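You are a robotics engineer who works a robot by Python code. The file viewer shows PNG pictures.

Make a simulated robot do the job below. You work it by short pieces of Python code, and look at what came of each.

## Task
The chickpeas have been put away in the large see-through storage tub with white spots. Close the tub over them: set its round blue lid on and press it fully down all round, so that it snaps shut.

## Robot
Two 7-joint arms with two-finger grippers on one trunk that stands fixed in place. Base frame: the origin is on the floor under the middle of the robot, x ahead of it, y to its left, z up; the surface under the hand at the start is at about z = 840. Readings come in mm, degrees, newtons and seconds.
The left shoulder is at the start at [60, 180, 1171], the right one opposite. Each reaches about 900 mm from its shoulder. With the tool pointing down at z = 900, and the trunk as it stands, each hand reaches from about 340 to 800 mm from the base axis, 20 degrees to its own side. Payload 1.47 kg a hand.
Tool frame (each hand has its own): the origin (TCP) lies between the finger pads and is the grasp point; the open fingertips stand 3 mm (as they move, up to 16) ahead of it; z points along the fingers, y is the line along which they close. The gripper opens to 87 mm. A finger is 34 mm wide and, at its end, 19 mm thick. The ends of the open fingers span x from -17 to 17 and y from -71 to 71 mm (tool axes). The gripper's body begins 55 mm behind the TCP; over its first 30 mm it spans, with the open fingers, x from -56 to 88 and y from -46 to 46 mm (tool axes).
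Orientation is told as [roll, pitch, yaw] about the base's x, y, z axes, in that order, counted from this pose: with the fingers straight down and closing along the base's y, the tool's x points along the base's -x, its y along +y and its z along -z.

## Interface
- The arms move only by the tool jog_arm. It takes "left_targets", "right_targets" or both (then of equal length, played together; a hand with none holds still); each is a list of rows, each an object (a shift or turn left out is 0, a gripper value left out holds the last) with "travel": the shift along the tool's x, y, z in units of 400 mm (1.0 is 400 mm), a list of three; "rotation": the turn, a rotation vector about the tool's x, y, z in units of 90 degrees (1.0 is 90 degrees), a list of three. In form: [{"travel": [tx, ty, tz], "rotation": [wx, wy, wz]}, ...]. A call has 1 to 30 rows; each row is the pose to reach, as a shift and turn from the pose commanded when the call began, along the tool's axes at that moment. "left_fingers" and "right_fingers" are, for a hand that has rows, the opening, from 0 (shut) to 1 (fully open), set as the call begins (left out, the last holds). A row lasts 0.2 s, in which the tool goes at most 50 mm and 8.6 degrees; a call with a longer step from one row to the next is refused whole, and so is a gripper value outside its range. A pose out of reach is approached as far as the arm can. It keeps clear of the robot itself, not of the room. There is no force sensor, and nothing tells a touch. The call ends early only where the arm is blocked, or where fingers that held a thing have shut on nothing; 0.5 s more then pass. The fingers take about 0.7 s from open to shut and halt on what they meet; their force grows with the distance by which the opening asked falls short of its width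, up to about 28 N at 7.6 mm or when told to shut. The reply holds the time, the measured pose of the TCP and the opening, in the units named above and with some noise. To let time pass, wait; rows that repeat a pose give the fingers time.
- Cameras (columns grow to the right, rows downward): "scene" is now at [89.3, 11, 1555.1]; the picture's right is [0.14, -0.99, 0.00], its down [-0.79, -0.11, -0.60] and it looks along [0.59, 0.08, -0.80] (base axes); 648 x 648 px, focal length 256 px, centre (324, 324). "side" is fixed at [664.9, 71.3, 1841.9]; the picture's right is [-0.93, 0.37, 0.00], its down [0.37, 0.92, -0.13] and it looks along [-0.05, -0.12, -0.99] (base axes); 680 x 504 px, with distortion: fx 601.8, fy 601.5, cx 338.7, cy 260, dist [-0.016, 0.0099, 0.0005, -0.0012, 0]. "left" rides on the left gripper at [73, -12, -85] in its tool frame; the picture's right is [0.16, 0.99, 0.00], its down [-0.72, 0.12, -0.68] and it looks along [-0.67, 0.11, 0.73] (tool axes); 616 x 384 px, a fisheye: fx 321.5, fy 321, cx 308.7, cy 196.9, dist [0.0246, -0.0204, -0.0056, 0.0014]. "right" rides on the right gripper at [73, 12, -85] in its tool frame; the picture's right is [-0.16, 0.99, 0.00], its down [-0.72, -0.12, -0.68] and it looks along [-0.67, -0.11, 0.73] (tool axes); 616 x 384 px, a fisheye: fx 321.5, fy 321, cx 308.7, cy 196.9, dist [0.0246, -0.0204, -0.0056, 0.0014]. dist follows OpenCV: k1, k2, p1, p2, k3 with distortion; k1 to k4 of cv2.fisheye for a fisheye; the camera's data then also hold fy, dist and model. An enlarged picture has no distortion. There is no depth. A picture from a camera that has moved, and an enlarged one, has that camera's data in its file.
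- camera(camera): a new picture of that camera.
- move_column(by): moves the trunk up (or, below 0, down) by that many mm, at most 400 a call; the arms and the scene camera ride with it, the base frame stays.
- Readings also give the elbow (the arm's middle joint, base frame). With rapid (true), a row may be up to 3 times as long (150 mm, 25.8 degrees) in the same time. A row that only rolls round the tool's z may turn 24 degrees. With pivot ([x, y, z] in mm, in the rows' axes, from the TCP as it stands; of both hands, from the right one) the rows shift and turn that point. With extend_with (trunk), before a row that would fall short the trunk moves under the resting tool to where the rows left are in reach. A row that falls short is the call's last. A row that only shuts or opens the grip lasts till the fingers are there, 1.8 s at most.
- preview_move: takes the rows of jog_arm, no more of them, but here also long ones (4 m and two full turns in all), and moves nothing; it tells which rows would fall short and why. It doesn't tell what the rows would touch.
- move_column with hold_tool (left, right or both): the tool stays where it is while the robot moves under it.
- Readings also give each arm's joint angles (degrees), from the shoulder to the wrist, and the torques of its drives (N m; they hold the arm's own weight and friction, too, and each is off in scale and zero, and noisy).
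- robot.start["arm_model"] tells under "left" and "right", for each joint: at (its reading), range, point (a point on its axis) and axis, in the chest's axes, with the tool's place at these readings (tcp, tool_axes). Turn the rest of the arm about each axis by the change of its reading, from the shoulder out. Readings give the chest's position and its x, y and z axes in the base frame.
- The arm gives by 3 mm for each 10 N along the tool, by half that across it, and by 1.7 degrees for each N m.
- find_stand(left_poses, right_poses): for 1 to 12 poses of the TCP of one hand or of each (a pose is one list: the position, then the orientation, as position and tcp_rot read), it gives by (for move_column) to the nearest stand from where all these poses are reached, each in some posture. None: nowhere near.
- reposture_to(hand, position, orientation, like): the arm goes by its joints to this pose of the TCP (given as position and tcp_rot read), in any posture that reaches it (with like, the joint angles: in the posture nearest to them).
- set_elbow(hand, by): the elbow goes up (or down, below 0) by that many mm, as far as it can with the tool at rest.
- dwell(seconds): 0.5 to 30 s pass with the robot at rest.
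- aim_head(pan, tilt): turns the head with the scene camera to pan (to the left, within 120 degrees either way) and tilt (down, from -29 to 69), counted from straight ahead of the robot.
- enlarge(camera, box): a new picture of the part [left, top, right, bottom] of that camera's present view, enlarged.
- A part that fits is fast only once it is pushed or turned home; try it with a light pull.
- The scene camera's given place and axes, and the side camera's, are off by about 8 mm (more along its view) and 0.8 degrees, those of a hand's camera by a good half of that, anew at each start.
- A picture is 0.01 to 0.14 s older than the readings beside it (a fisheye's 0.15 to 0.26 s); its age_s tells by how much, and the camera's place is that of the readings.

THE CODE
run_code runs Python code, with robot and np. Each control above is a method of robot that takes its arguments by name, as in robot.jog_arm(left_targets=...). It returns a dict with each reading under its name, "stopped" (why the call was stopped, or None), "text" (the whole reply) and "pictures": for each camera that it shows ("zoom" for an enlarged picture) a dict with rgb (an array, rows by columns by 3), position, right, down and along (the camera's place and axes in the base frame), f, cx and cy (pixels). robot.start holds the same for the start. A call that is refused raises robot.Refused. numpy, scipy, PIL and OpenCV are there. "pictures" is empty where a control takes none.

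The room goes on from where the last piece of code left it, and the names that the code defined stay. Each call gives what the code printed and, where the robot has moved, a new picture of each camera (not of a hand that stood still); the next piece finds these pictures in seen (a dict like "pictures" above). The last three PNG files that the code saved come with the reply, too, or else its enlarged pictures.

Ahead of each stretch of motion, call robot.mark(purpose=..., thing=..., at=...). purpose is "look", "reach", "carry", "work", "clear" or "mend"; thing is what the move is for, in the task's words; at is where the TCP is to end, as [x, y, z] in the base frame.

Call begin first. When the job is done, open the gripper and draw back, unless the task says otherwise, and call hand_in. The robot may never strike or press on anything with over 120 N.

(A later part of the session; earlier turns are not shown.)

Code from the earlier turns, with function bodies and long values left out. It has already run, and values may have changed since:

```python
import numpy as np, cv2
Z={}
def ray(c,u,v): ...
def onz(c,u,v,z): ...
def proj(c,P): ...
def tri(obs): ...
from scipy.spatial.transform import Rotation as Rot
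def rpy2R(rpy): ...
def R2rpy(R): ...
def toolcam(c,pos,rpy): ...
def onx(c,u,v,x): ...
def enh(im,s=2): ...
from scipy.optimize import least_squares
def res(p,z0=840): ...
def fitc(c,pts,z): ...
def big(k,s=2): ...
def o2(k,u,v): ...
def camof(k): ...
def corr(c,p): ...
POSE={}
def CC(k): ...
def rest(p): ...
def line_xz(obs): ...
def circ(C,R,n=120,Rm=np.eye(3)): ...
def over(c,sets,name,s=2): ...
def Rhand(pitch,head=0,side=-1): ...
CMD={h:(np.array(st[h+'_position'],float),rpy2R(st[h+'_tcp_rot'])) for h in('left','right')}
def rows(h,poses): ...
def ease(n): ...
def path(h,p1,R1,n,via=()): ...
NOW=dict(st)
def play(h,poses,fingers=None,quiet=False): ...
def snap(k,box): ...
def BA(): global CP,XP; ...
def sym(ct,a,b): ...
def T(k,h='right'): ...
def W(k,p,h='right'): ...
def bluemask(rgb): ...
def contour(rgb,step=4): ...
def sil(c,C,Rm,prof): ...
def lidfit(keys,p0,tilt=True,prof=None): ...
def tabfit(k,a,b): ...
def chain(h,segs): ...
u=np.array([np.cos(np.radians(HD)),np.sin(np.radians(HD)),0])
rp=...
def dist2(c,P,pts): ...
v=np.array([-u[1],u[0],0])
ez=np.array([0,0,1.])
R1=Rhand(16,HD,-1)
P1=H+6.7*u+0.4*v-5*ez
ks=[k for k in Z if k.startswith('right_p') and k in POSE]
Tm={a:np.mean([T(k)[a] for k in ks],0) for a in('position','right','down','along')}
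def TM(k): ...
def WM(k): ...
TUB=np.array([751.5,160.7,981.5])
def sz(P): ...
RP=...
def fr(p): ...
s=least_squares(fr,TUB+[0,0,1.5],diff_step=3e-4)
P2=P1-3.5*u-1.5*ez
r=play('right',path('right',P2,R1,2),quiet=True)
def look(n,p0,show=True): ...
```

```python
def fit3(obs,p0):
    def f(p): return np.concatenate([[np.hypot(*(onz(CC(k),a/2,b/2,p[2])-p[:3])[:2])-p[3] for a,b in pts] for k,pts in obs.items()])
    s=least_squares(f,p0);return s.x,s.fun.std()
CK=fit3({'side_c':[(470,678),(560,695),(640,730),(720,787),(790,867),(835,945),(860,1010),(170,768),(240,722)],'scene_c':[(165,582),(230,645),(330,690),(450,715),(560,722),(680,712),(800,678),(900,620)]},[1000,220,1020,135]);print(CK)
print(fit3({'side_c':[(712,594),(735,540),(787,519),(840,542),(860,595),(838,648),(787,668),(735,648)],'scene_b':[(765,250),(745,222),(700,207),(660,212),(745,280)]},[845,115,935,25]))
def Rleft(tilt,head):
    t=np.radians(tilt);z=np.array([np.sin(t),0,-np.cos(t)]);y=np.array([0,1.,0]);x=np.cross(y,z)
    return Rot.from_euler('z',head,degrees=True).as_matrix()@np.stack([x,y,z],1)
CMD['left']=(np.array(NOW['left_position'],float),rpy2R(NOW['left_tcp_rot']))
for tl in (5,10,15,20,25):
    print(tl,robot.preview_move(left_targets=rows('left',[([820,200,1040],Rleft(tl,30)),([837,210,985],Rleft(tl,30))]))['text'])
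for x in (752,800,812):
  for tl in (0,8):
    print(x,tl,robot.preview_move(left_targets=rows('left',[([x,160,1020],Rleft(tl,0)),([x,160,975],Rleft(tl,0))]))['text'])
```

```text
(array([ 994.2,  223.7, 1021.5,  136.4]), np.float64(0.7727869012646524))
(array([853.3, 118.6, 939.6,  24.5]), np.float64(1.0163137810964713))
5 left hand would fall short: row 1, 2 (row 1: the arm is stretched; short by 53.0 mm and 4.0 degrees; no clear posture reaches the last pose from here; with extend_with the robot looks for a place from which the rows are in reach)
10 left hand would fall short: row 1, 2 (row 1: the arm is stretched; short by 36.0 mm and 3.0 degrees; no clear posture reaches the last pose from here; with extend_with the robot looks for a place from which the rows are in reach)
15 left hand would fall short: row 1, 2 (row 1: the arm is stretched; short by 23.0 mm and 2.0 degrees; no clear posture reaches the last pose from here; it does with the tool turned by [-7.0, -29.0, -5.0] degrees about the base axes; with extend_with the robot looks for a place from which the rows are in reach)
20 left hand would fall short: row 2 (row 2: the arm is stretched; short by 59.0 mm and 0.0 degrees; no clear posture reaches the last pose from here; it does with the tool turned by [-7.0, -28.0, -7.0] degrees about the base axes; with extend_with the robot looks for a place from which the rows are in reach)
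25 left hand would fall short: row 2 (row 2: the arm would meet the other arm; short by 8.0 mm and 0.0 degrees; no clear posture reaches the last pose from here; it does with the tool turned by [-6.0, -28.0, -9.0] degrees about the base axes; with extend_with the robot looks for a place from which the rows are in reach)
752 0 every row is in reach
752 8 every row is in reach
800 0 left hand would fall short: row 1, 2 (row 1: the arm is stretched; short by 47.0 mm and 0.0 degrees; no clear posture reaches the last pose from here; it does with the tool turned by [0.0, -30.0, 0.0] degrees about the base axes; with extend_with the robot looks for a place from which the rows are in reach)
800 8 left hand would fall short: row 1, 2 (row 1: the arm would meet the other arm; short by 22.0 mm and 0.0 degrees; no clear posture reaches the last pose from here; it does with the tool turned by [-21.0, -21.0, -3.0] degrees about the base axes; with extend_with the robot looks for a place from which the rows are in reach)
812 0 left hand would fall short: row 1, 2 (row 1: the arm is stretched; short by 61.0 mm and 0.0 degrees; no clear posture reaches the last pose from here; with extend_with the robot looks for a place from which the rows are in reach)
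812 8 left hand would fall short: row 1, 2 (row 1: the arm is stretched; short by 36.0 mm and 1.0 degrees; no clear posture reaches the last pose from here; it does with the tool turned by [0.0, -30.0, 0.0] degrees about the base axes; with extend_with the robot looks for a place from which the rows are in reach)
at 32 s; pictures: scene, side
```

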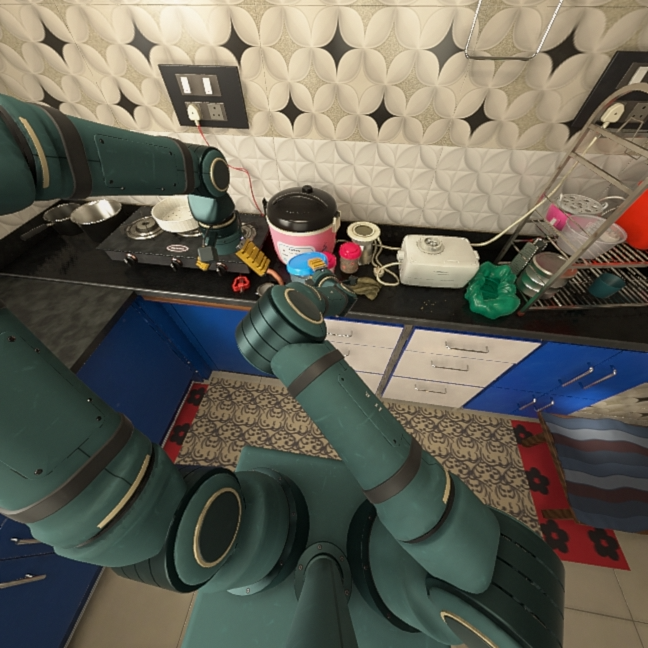

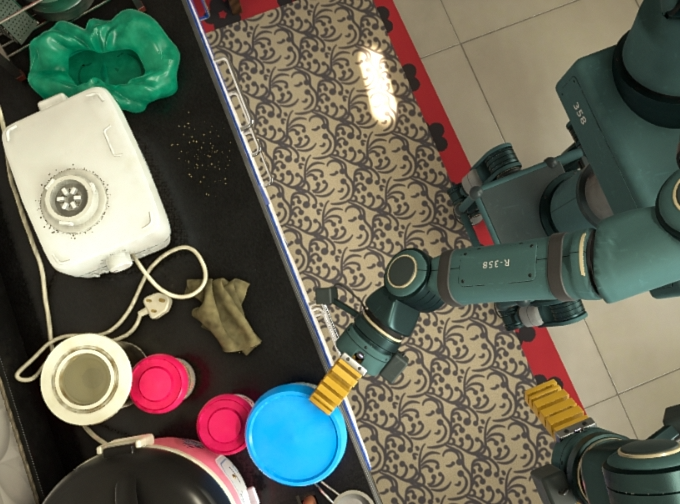

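```python
def dirv(a): return np.array([np.cos(np.radians(a)),np.sin(np.radians(a)),0])
RL=Rhand(30,-44,-1);L1=TUB+101*dirv(46)+[0,0,4];L0=L1-35*RL[:,2]
psL=path('left',L0,RL,22,via=[[700,330,1100]])
first=[(P2-b*u-d*ez,R1) for b,d in((1.5,.7),(4,3),(6.5,7),(10,11))]
keep=CMD['right'];CMD['right']=first[-1];PARK=np.array([595,-130,1020.]);RP_=Rhand(16,10,-1)
psR=first+path('right',PARK,RP_,14,via=[P2-90*u-8*ez]);CMD['right']=keep
psR+= [psR[-1]]*(22-len(psR))
print(L0,L1)
print(robot.preview_move(left_targets=rows('left',psL+[(L1,RL),(L1-15*u,RL)]),right_targets=rows('right',psR+[psR[-1]]*2))['text'])
print(max(np.degrees(Rot.from_matrix(a[1].T@b[1]).magnitude()) for a,b in zip(psL,psL[1:])),max(np.linalg.norm(a[0]-b[0]) for a,b in zip(psR,psR[1:])))
```

```text
[ 799.9  254.4 1003. ] [821.7 233.4 985.5]
every row is in reach
5.285330377405514 33.38732852882719
at 32 s; pictures: scene, side
```

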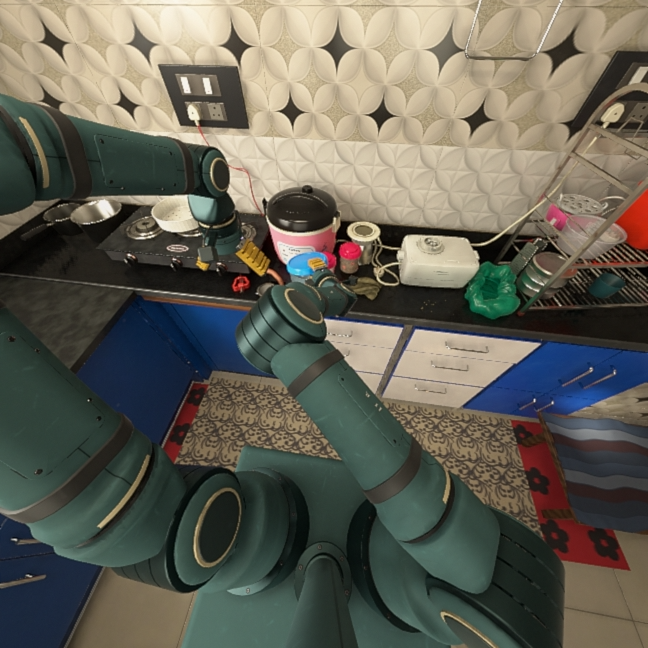

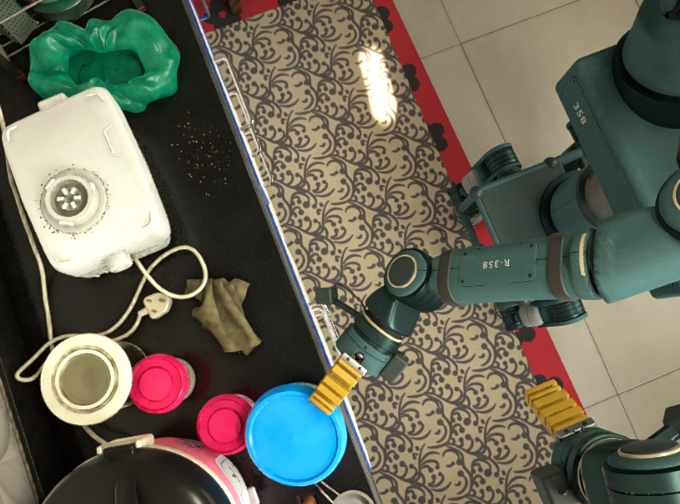

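```python
robot.mark(purpose='clear',thing='round blue lid',at=first[-1][0].tolist())
r=play('right',first,quiet=True);print(r['right_position'],r['right_joint torques'])
q=look(20,[757,162,975.,-6,9])
```

```text
stopped None cmd [ 683.7  121.  1007.3] [-74.   0. 120.]
[685.5, 119.1, 1007.0] [-6.77, -19.91, -9.0, -3.81, 0.86, -0.81, -0.04]
(array([760.2, 165.2, 976.5,  -7.4,  11. ]), np.float64(0.56), np.float64(-0.47)) s,v,z [ 9.7 -0.5 -5. ]
at 34 s; pictures: scene, right, side, right_p20.png, side_p20.png, left_p20.png
```

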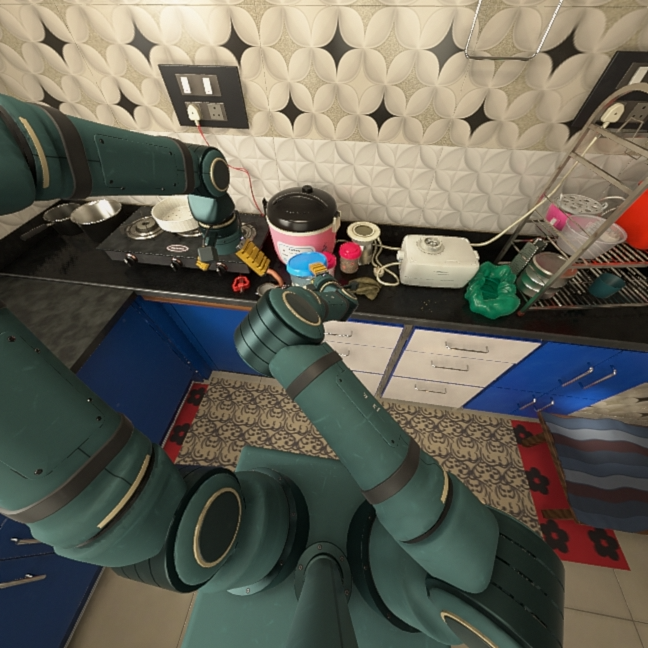

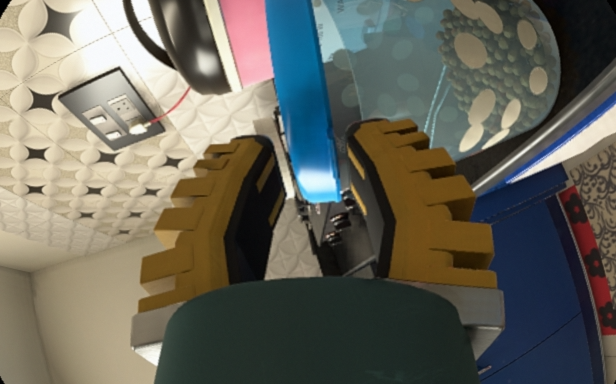

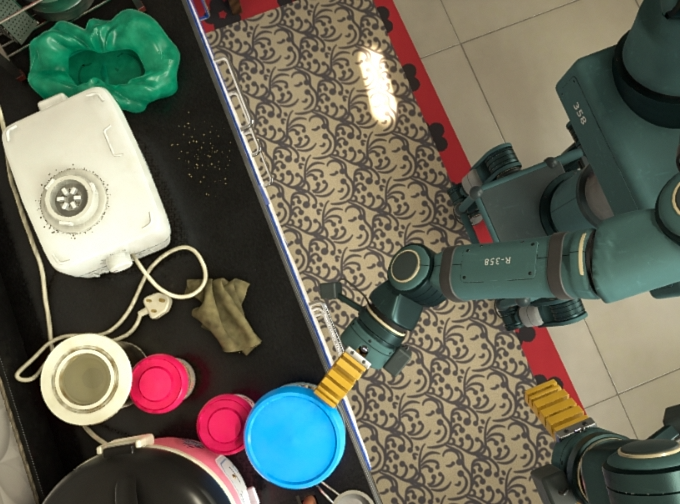

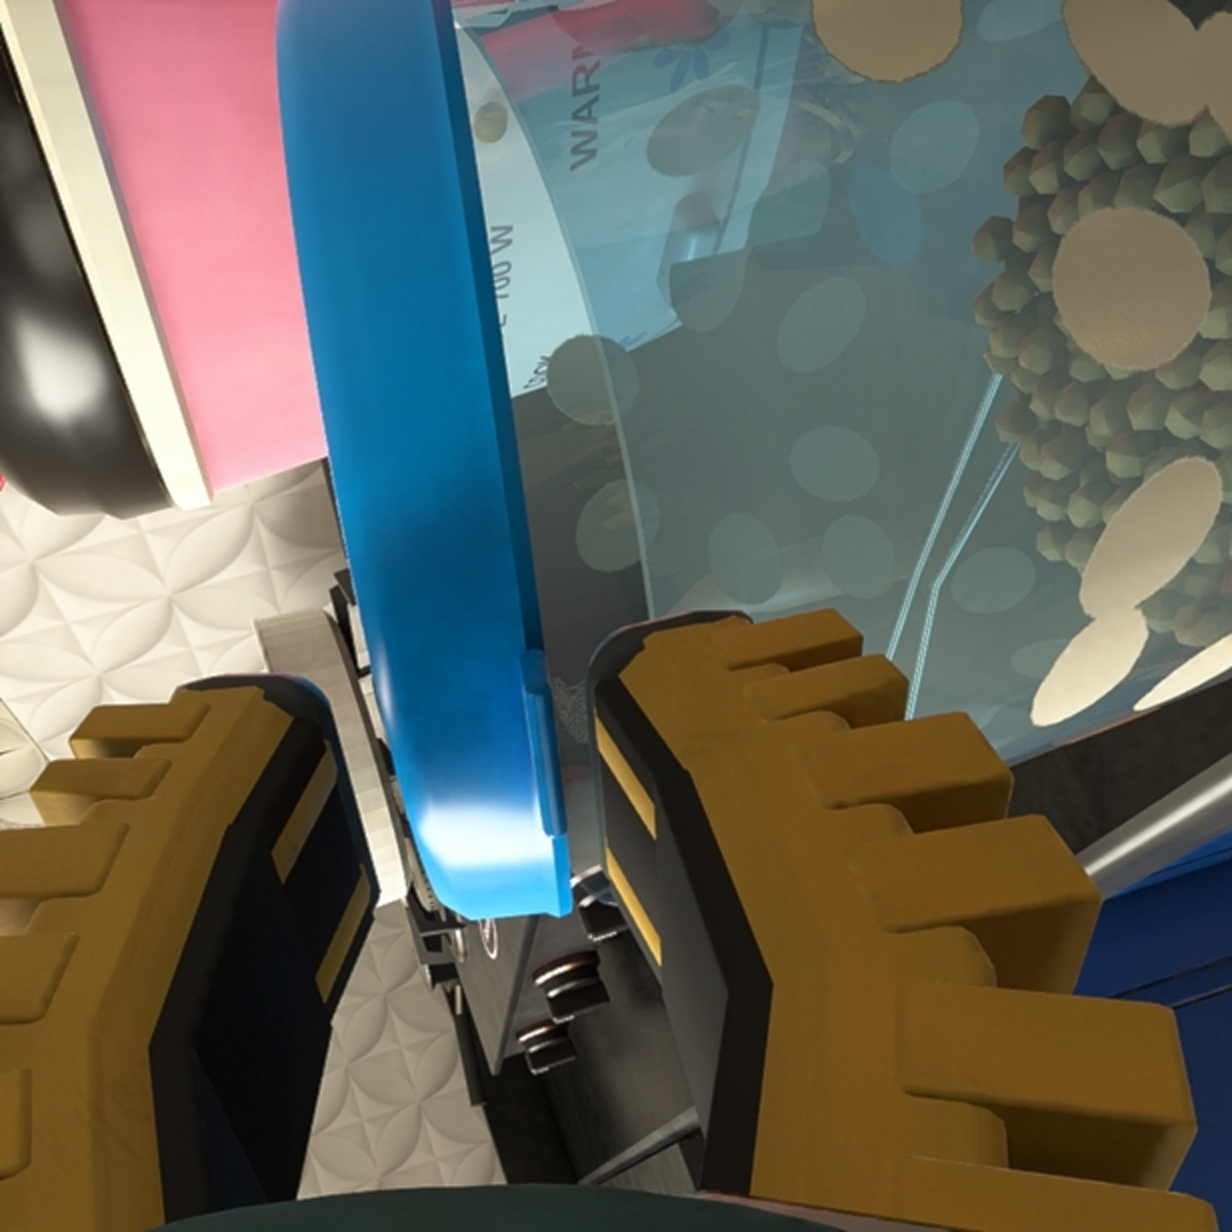

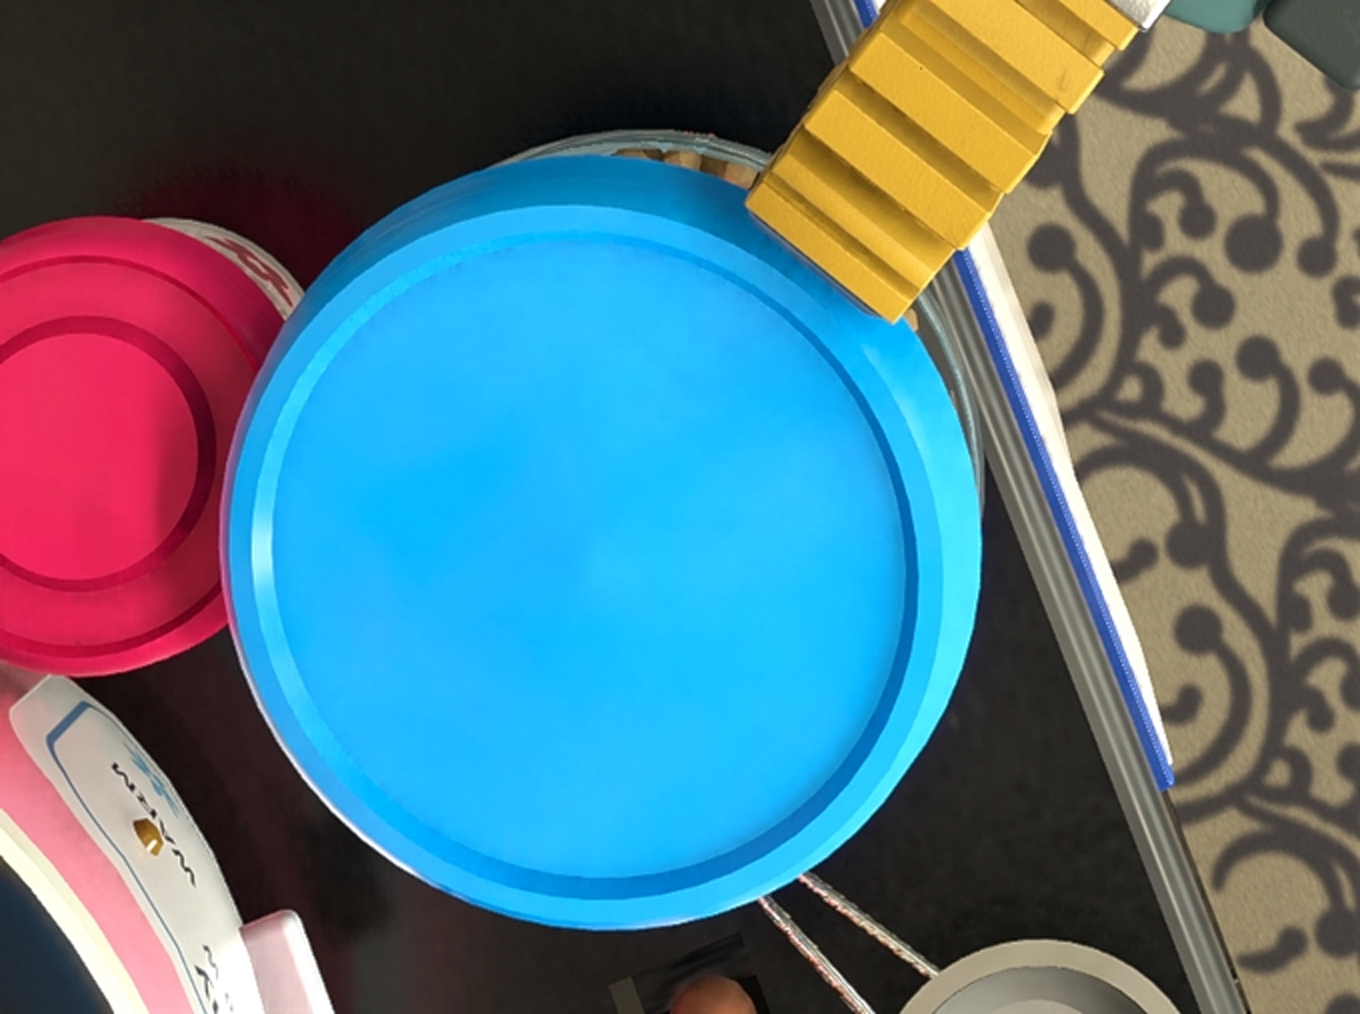

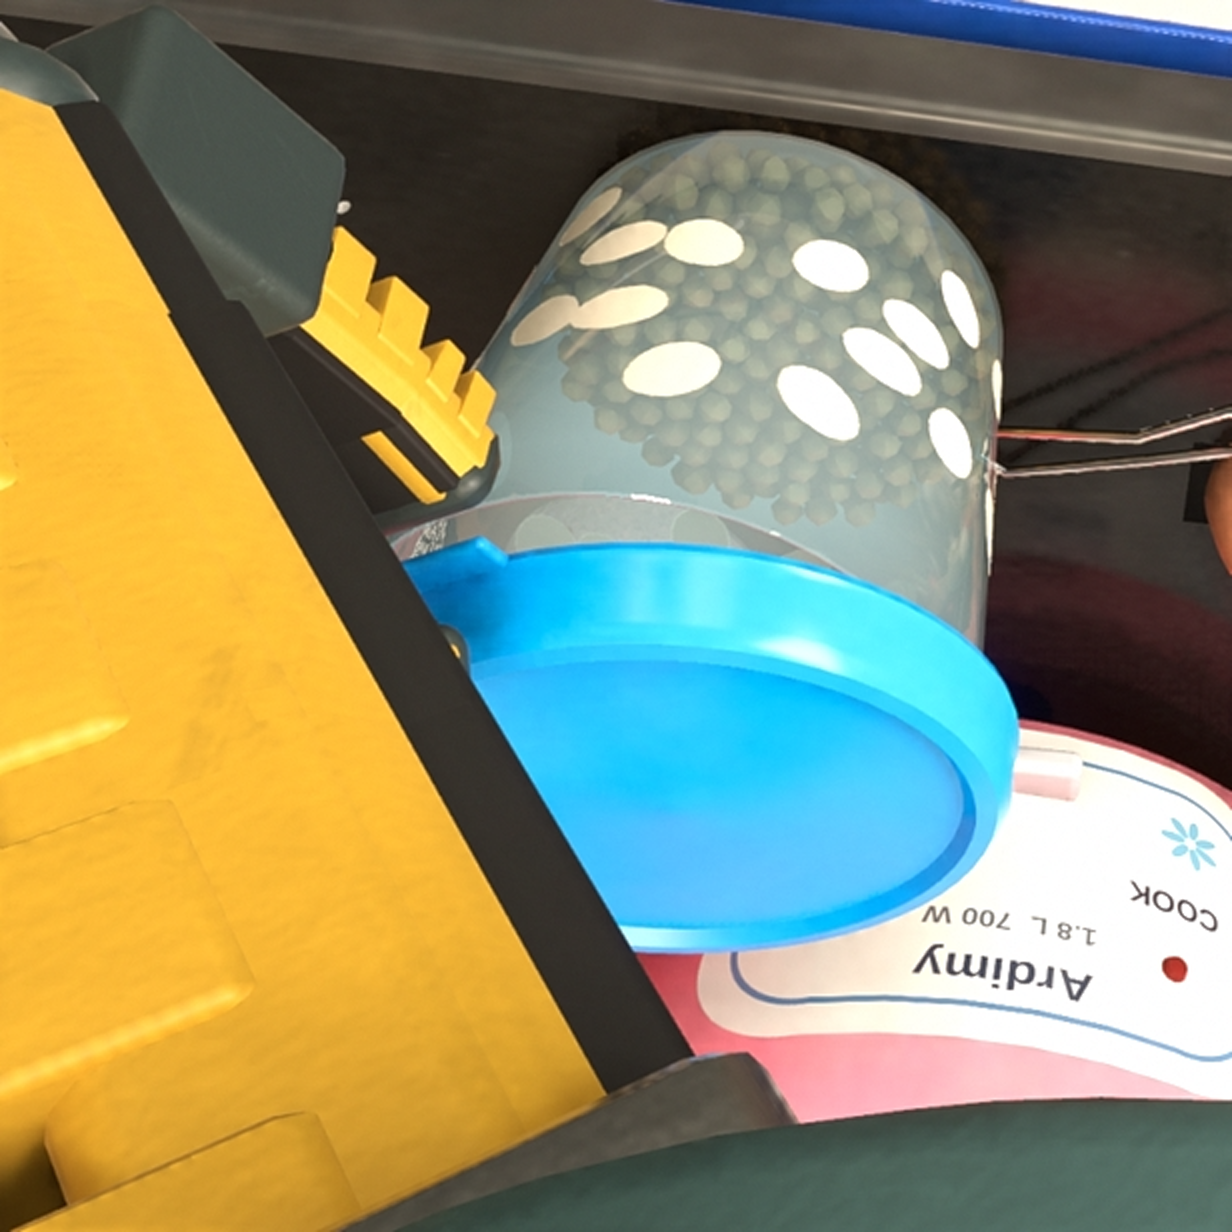

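```python
AN=48
RL=Rhand(30,AN-90,-1);L1=TUB+103*dirv(AN)+[0,0,4];L0=L1-22*RL[:,2]
psL=path('left',L0,RL,20,via=[[715,340,1090]])
psR=path('right',PARK,RP_,14,via=[CMD['right'][0]-80*u]);psR+=[psR[-1]]*(20-len(psR))
pv=robot.preview_move(left_targets=rows('left',psL+[(L1,RL),(L1-18*u,RL)]),right_targets=rows('right',psR+[psR[-1]]*2))['text'];print(pv)
if 'every row' in pv:
    robot.mark(purpose='reach',thing='round blue lid',at=L1.tolist())
    r=robot.jog_arm(left_targets=rows('left',psL),right_targets=rows('right',psR),left_fingers=0.0)
    CMD['left']=psL[-1];CMD['right']=psR[-1];NOW.update(r);print(r['text'],L0)
    snap('side_p21',[210,360,390,504]);snap('scene_p21',[255,220,355,320]);snap('left_p21',[150,0,470,300])
    print(lidfit(['side_p21','scene_p21'],q))
```

```text
every row is in reach
clock: 37.8
left_position: [806.1, 250.7, 995.9]
left_tcp_rot: [-59.8, 0.1, 48.1]
left_gripper_width: 0.0
left_joint angles: [28.6, 66.3, 25.0, 56.1, 27.9, 32.0, -4.7]
left_joint torques: [-7.6, -27.69, 6.14, -5.49, 0.66, -0.03, 0.05]
left_elbow: [373.0, 364.0, 1229.1]
right_position: [595.9, -130.9, 1020.3]
right_tcp_rot: [-74.0, 0.1, 100.0]
right_gripper_width: 26.8
right_joint angles: [-53.4, 80.7, -66.7, 129.5, -5.5, -73.4, -41.2]
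right_joint torques: [-5.86, -14.88, -9.05, -1.39, 0.9, -0.8, -0.01]
right_elbow: [302.9, 59.4, 1305.5]
left joints allow a turn about the tool's z of: [210.0, -190.0]
right joints allow a turn about the tool's z of: [360.0, -170.0]
trunk travel left (down, up): [-170.0, 60.0]
chest position: [29.4, -0.7, 1170.5]
chest axes: [[1.0, 0.0, -0.0001], [0.0, 1.0, 0.0001], [0.0001, -0.0001, 1.0]]
head pan, tilt: [7.9, 53.3] [806.3 250.  996.5]
(array([759.3, 164.9, 978.3,  -8.2,  12.6]), np.float64(0.49), np.float64(-0.24))
at 38 s; pictures: scene, right, left, side, side_p21.png, scene_p21.png, left_p21.png
```

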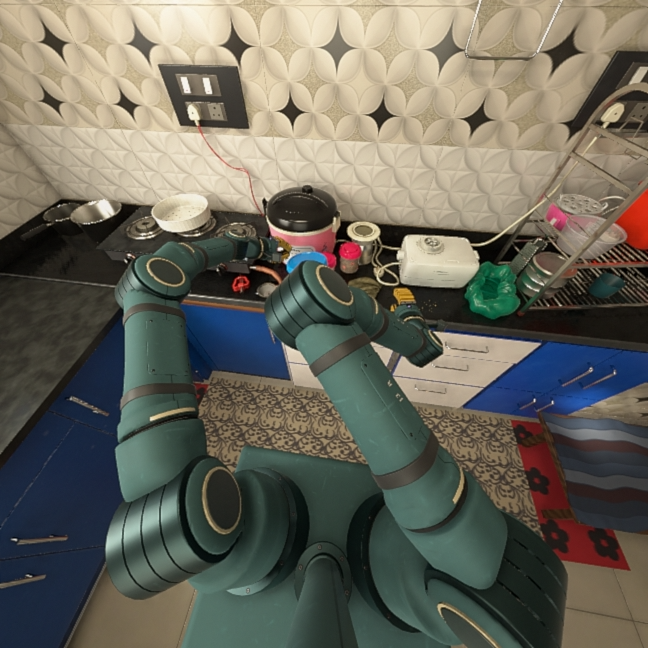

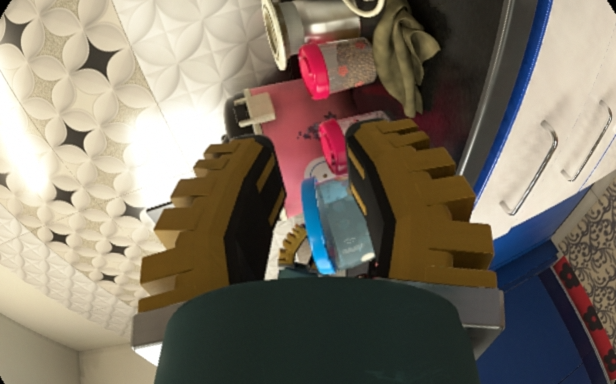

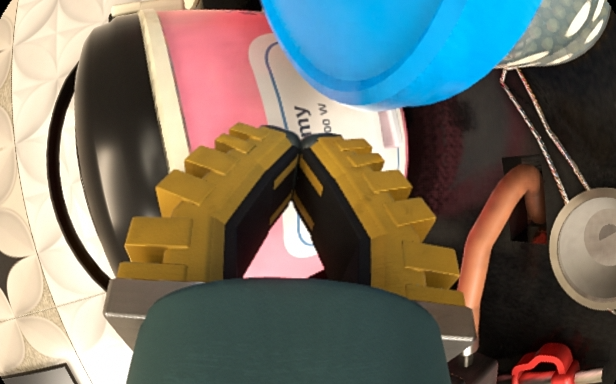

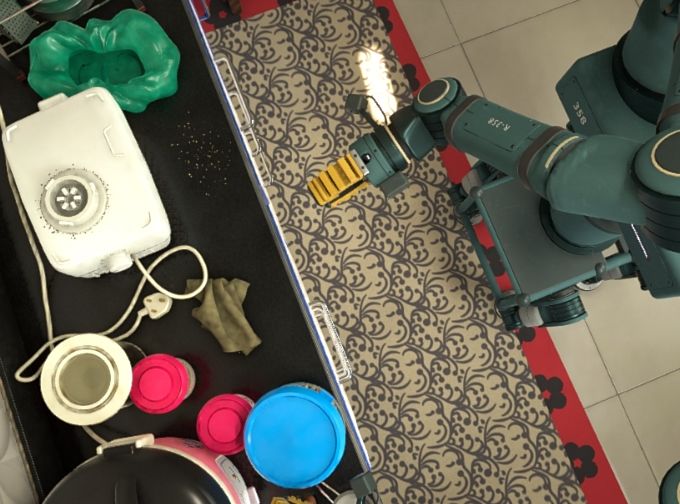

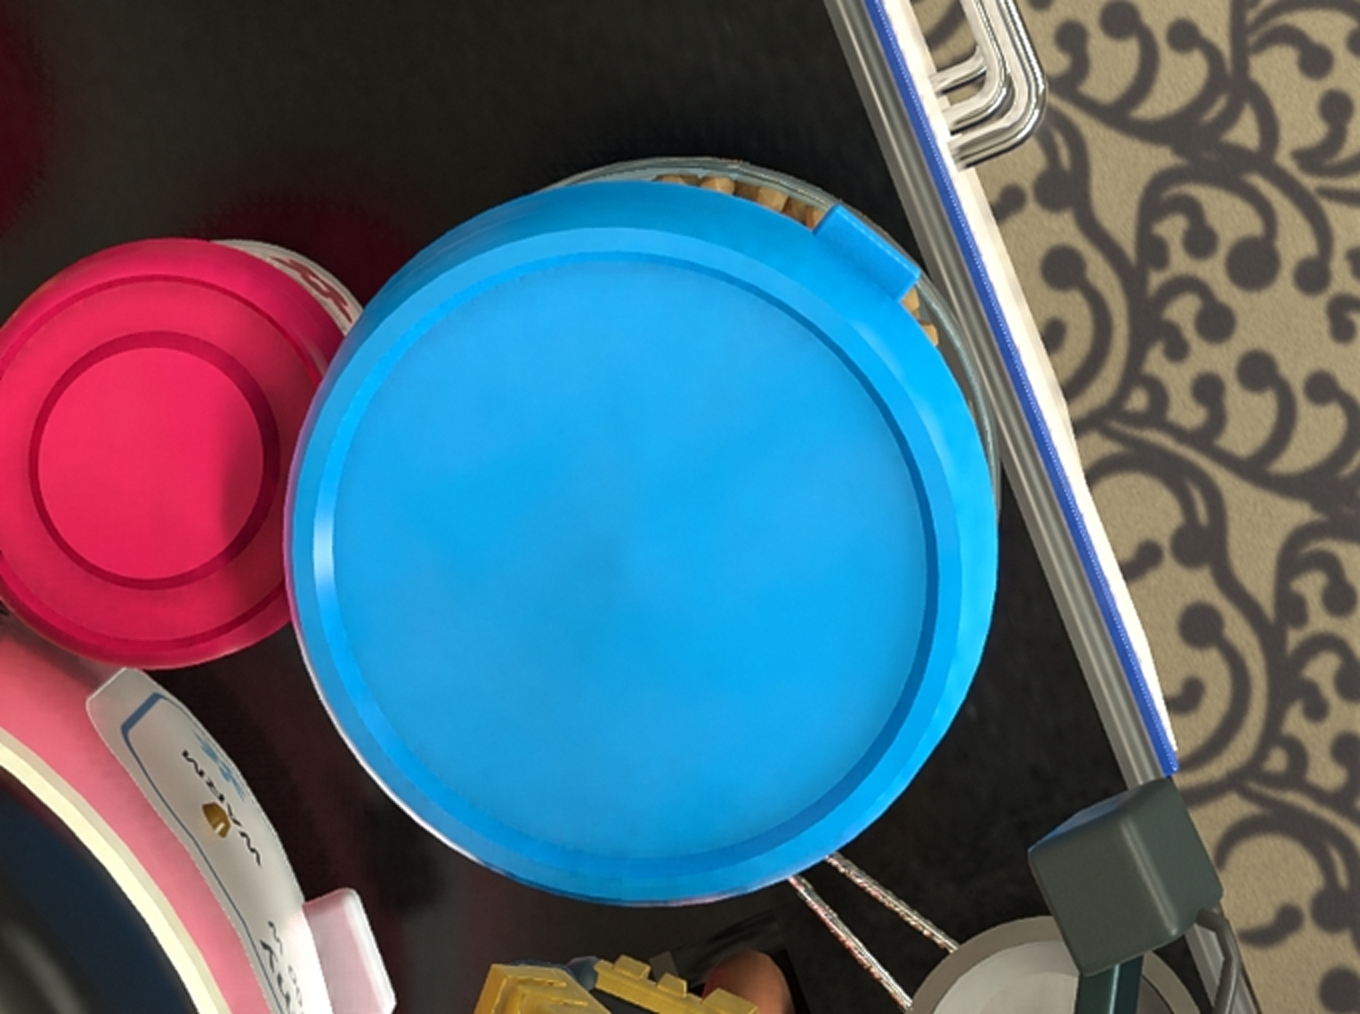

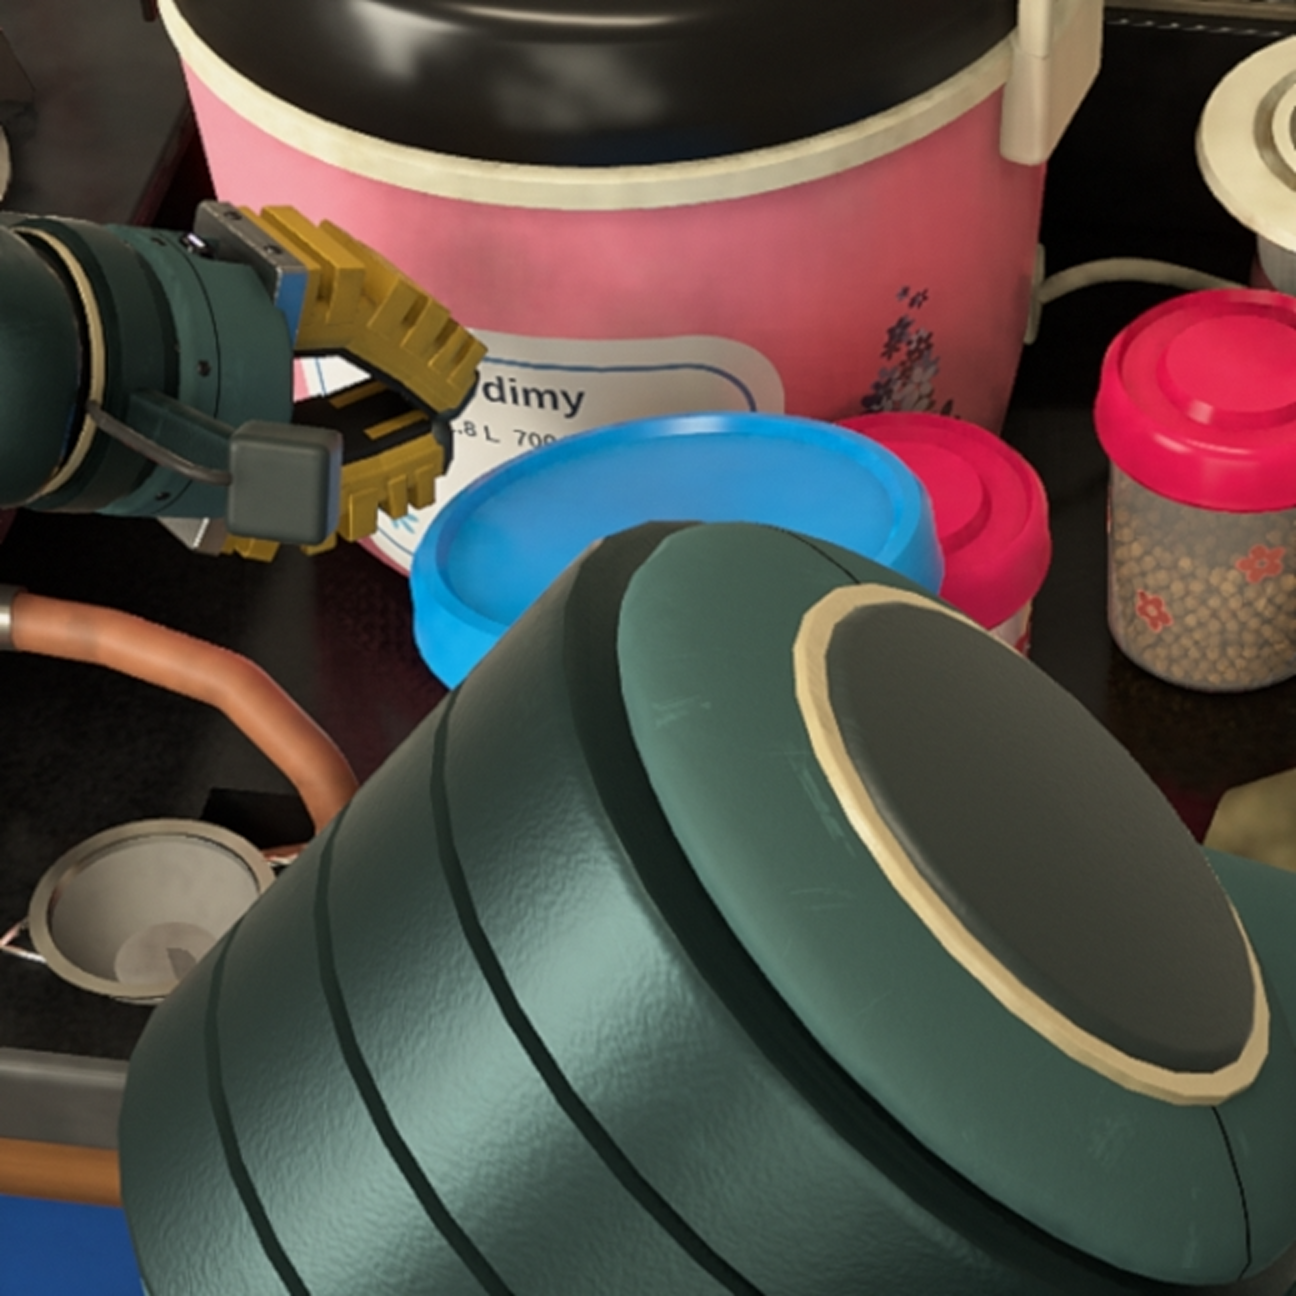

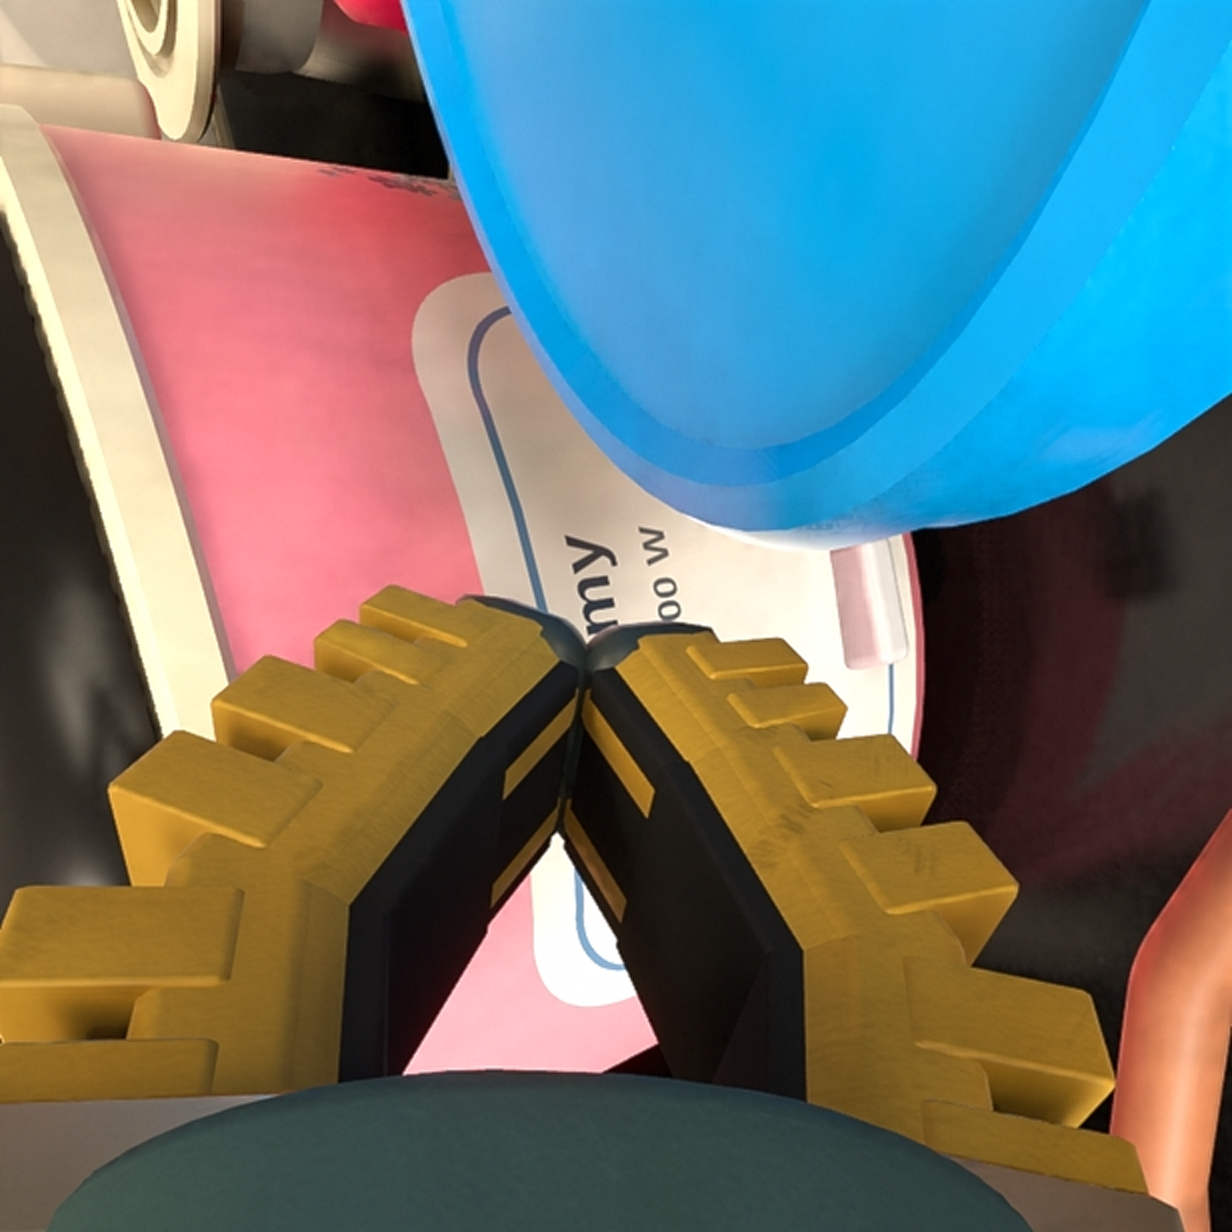

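```python
n_=dirv(AN);h_=dirv(AN-90)
La=TUB+100*n_+5*h_+[0,0,6.5];Lb=TUB+87.3*n_+2*h_+[0,0,10.5]
ps=chain('left',[(La,RL,3,[]),(Lb,RL,5,[])])
robot.mark(purpose='work',thing='round blue lid',at=Lb.tolist())
r=play('left',ps)
def look2(n,p0):
    snap(f'side_p{n}',[210,360,390,504]);snap(f'right_p{n}',[275,160,395,285]);snap(f'left_p{n}',[200,0,616,260])
    Z[f'scene_p{n}']=robot.enlarge(camera='scene',box=[255,220,355,320])['pictures']['zoom']
    q=lidfit([f'side_p{n}',f'right_p{n}'],p0);print(q,'s,v,z',(q[0][:3]-TUB)@np.stack([u,v,ez],1));return q[0]
q=look2(22,[753,161,970,-2,3])
```

```text
clock: 39.6
left_position: [811.2, 226.7, 991.7]
left_tcp_rot: [-59.8, 0.1, 48.1]
left_gripper_width: 0.0
left_joint angles: [26.9, 67.2, 25.2, 56.7, 28.1, 29.5, -4.4]
left_joint torques: [-8.23, -27.96, 6.41, -5.69, 0.73, 0.0, 0.09]
left_elbow: [377.1, 352.8, 1226.9]
right_position: [595.8, -130.7, 1020.4]
right_tcp_rot: [-74.0, 0.1, 100.0]
right_gripper_width: 26.8
right_joint angles: [-53.4, 80.7, -66.7, 129.5, -5.5, -73.4, -41.2]
right_joint torques: [-5.85, -14.89, -9.18, -1.36, 0.92, -0.8, 0.0]
right_elbow: [302.9, 59.4, 1305.5]
left joints allow a turn about the tool's z of: [210.0, -190.0]
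trunk travel left (down, up): [-170.0, 60.0]
chest position: [29.2, -0.5, 1170.5]
chest axes: [[1.0, 0.0, 0.0001], [0.0, 1.0, -0.0001], [-0.0001, 0.0001, 1.0]]
head pan, tilt: [7.9, 53.3]
stopped None cmd [811.4 224.2 992. ] [-60.   0.  48.]
(array([749.7, 159.4, 974.7,  -7.8,   2.9]), np.float64(0.35), np.float64(-0.16)) s,v,z [-2.2 -0.2 -6.8]
at 40 s; pictures: scene, left, side, side_p22.png, right_p22.png, left_p22.png
```

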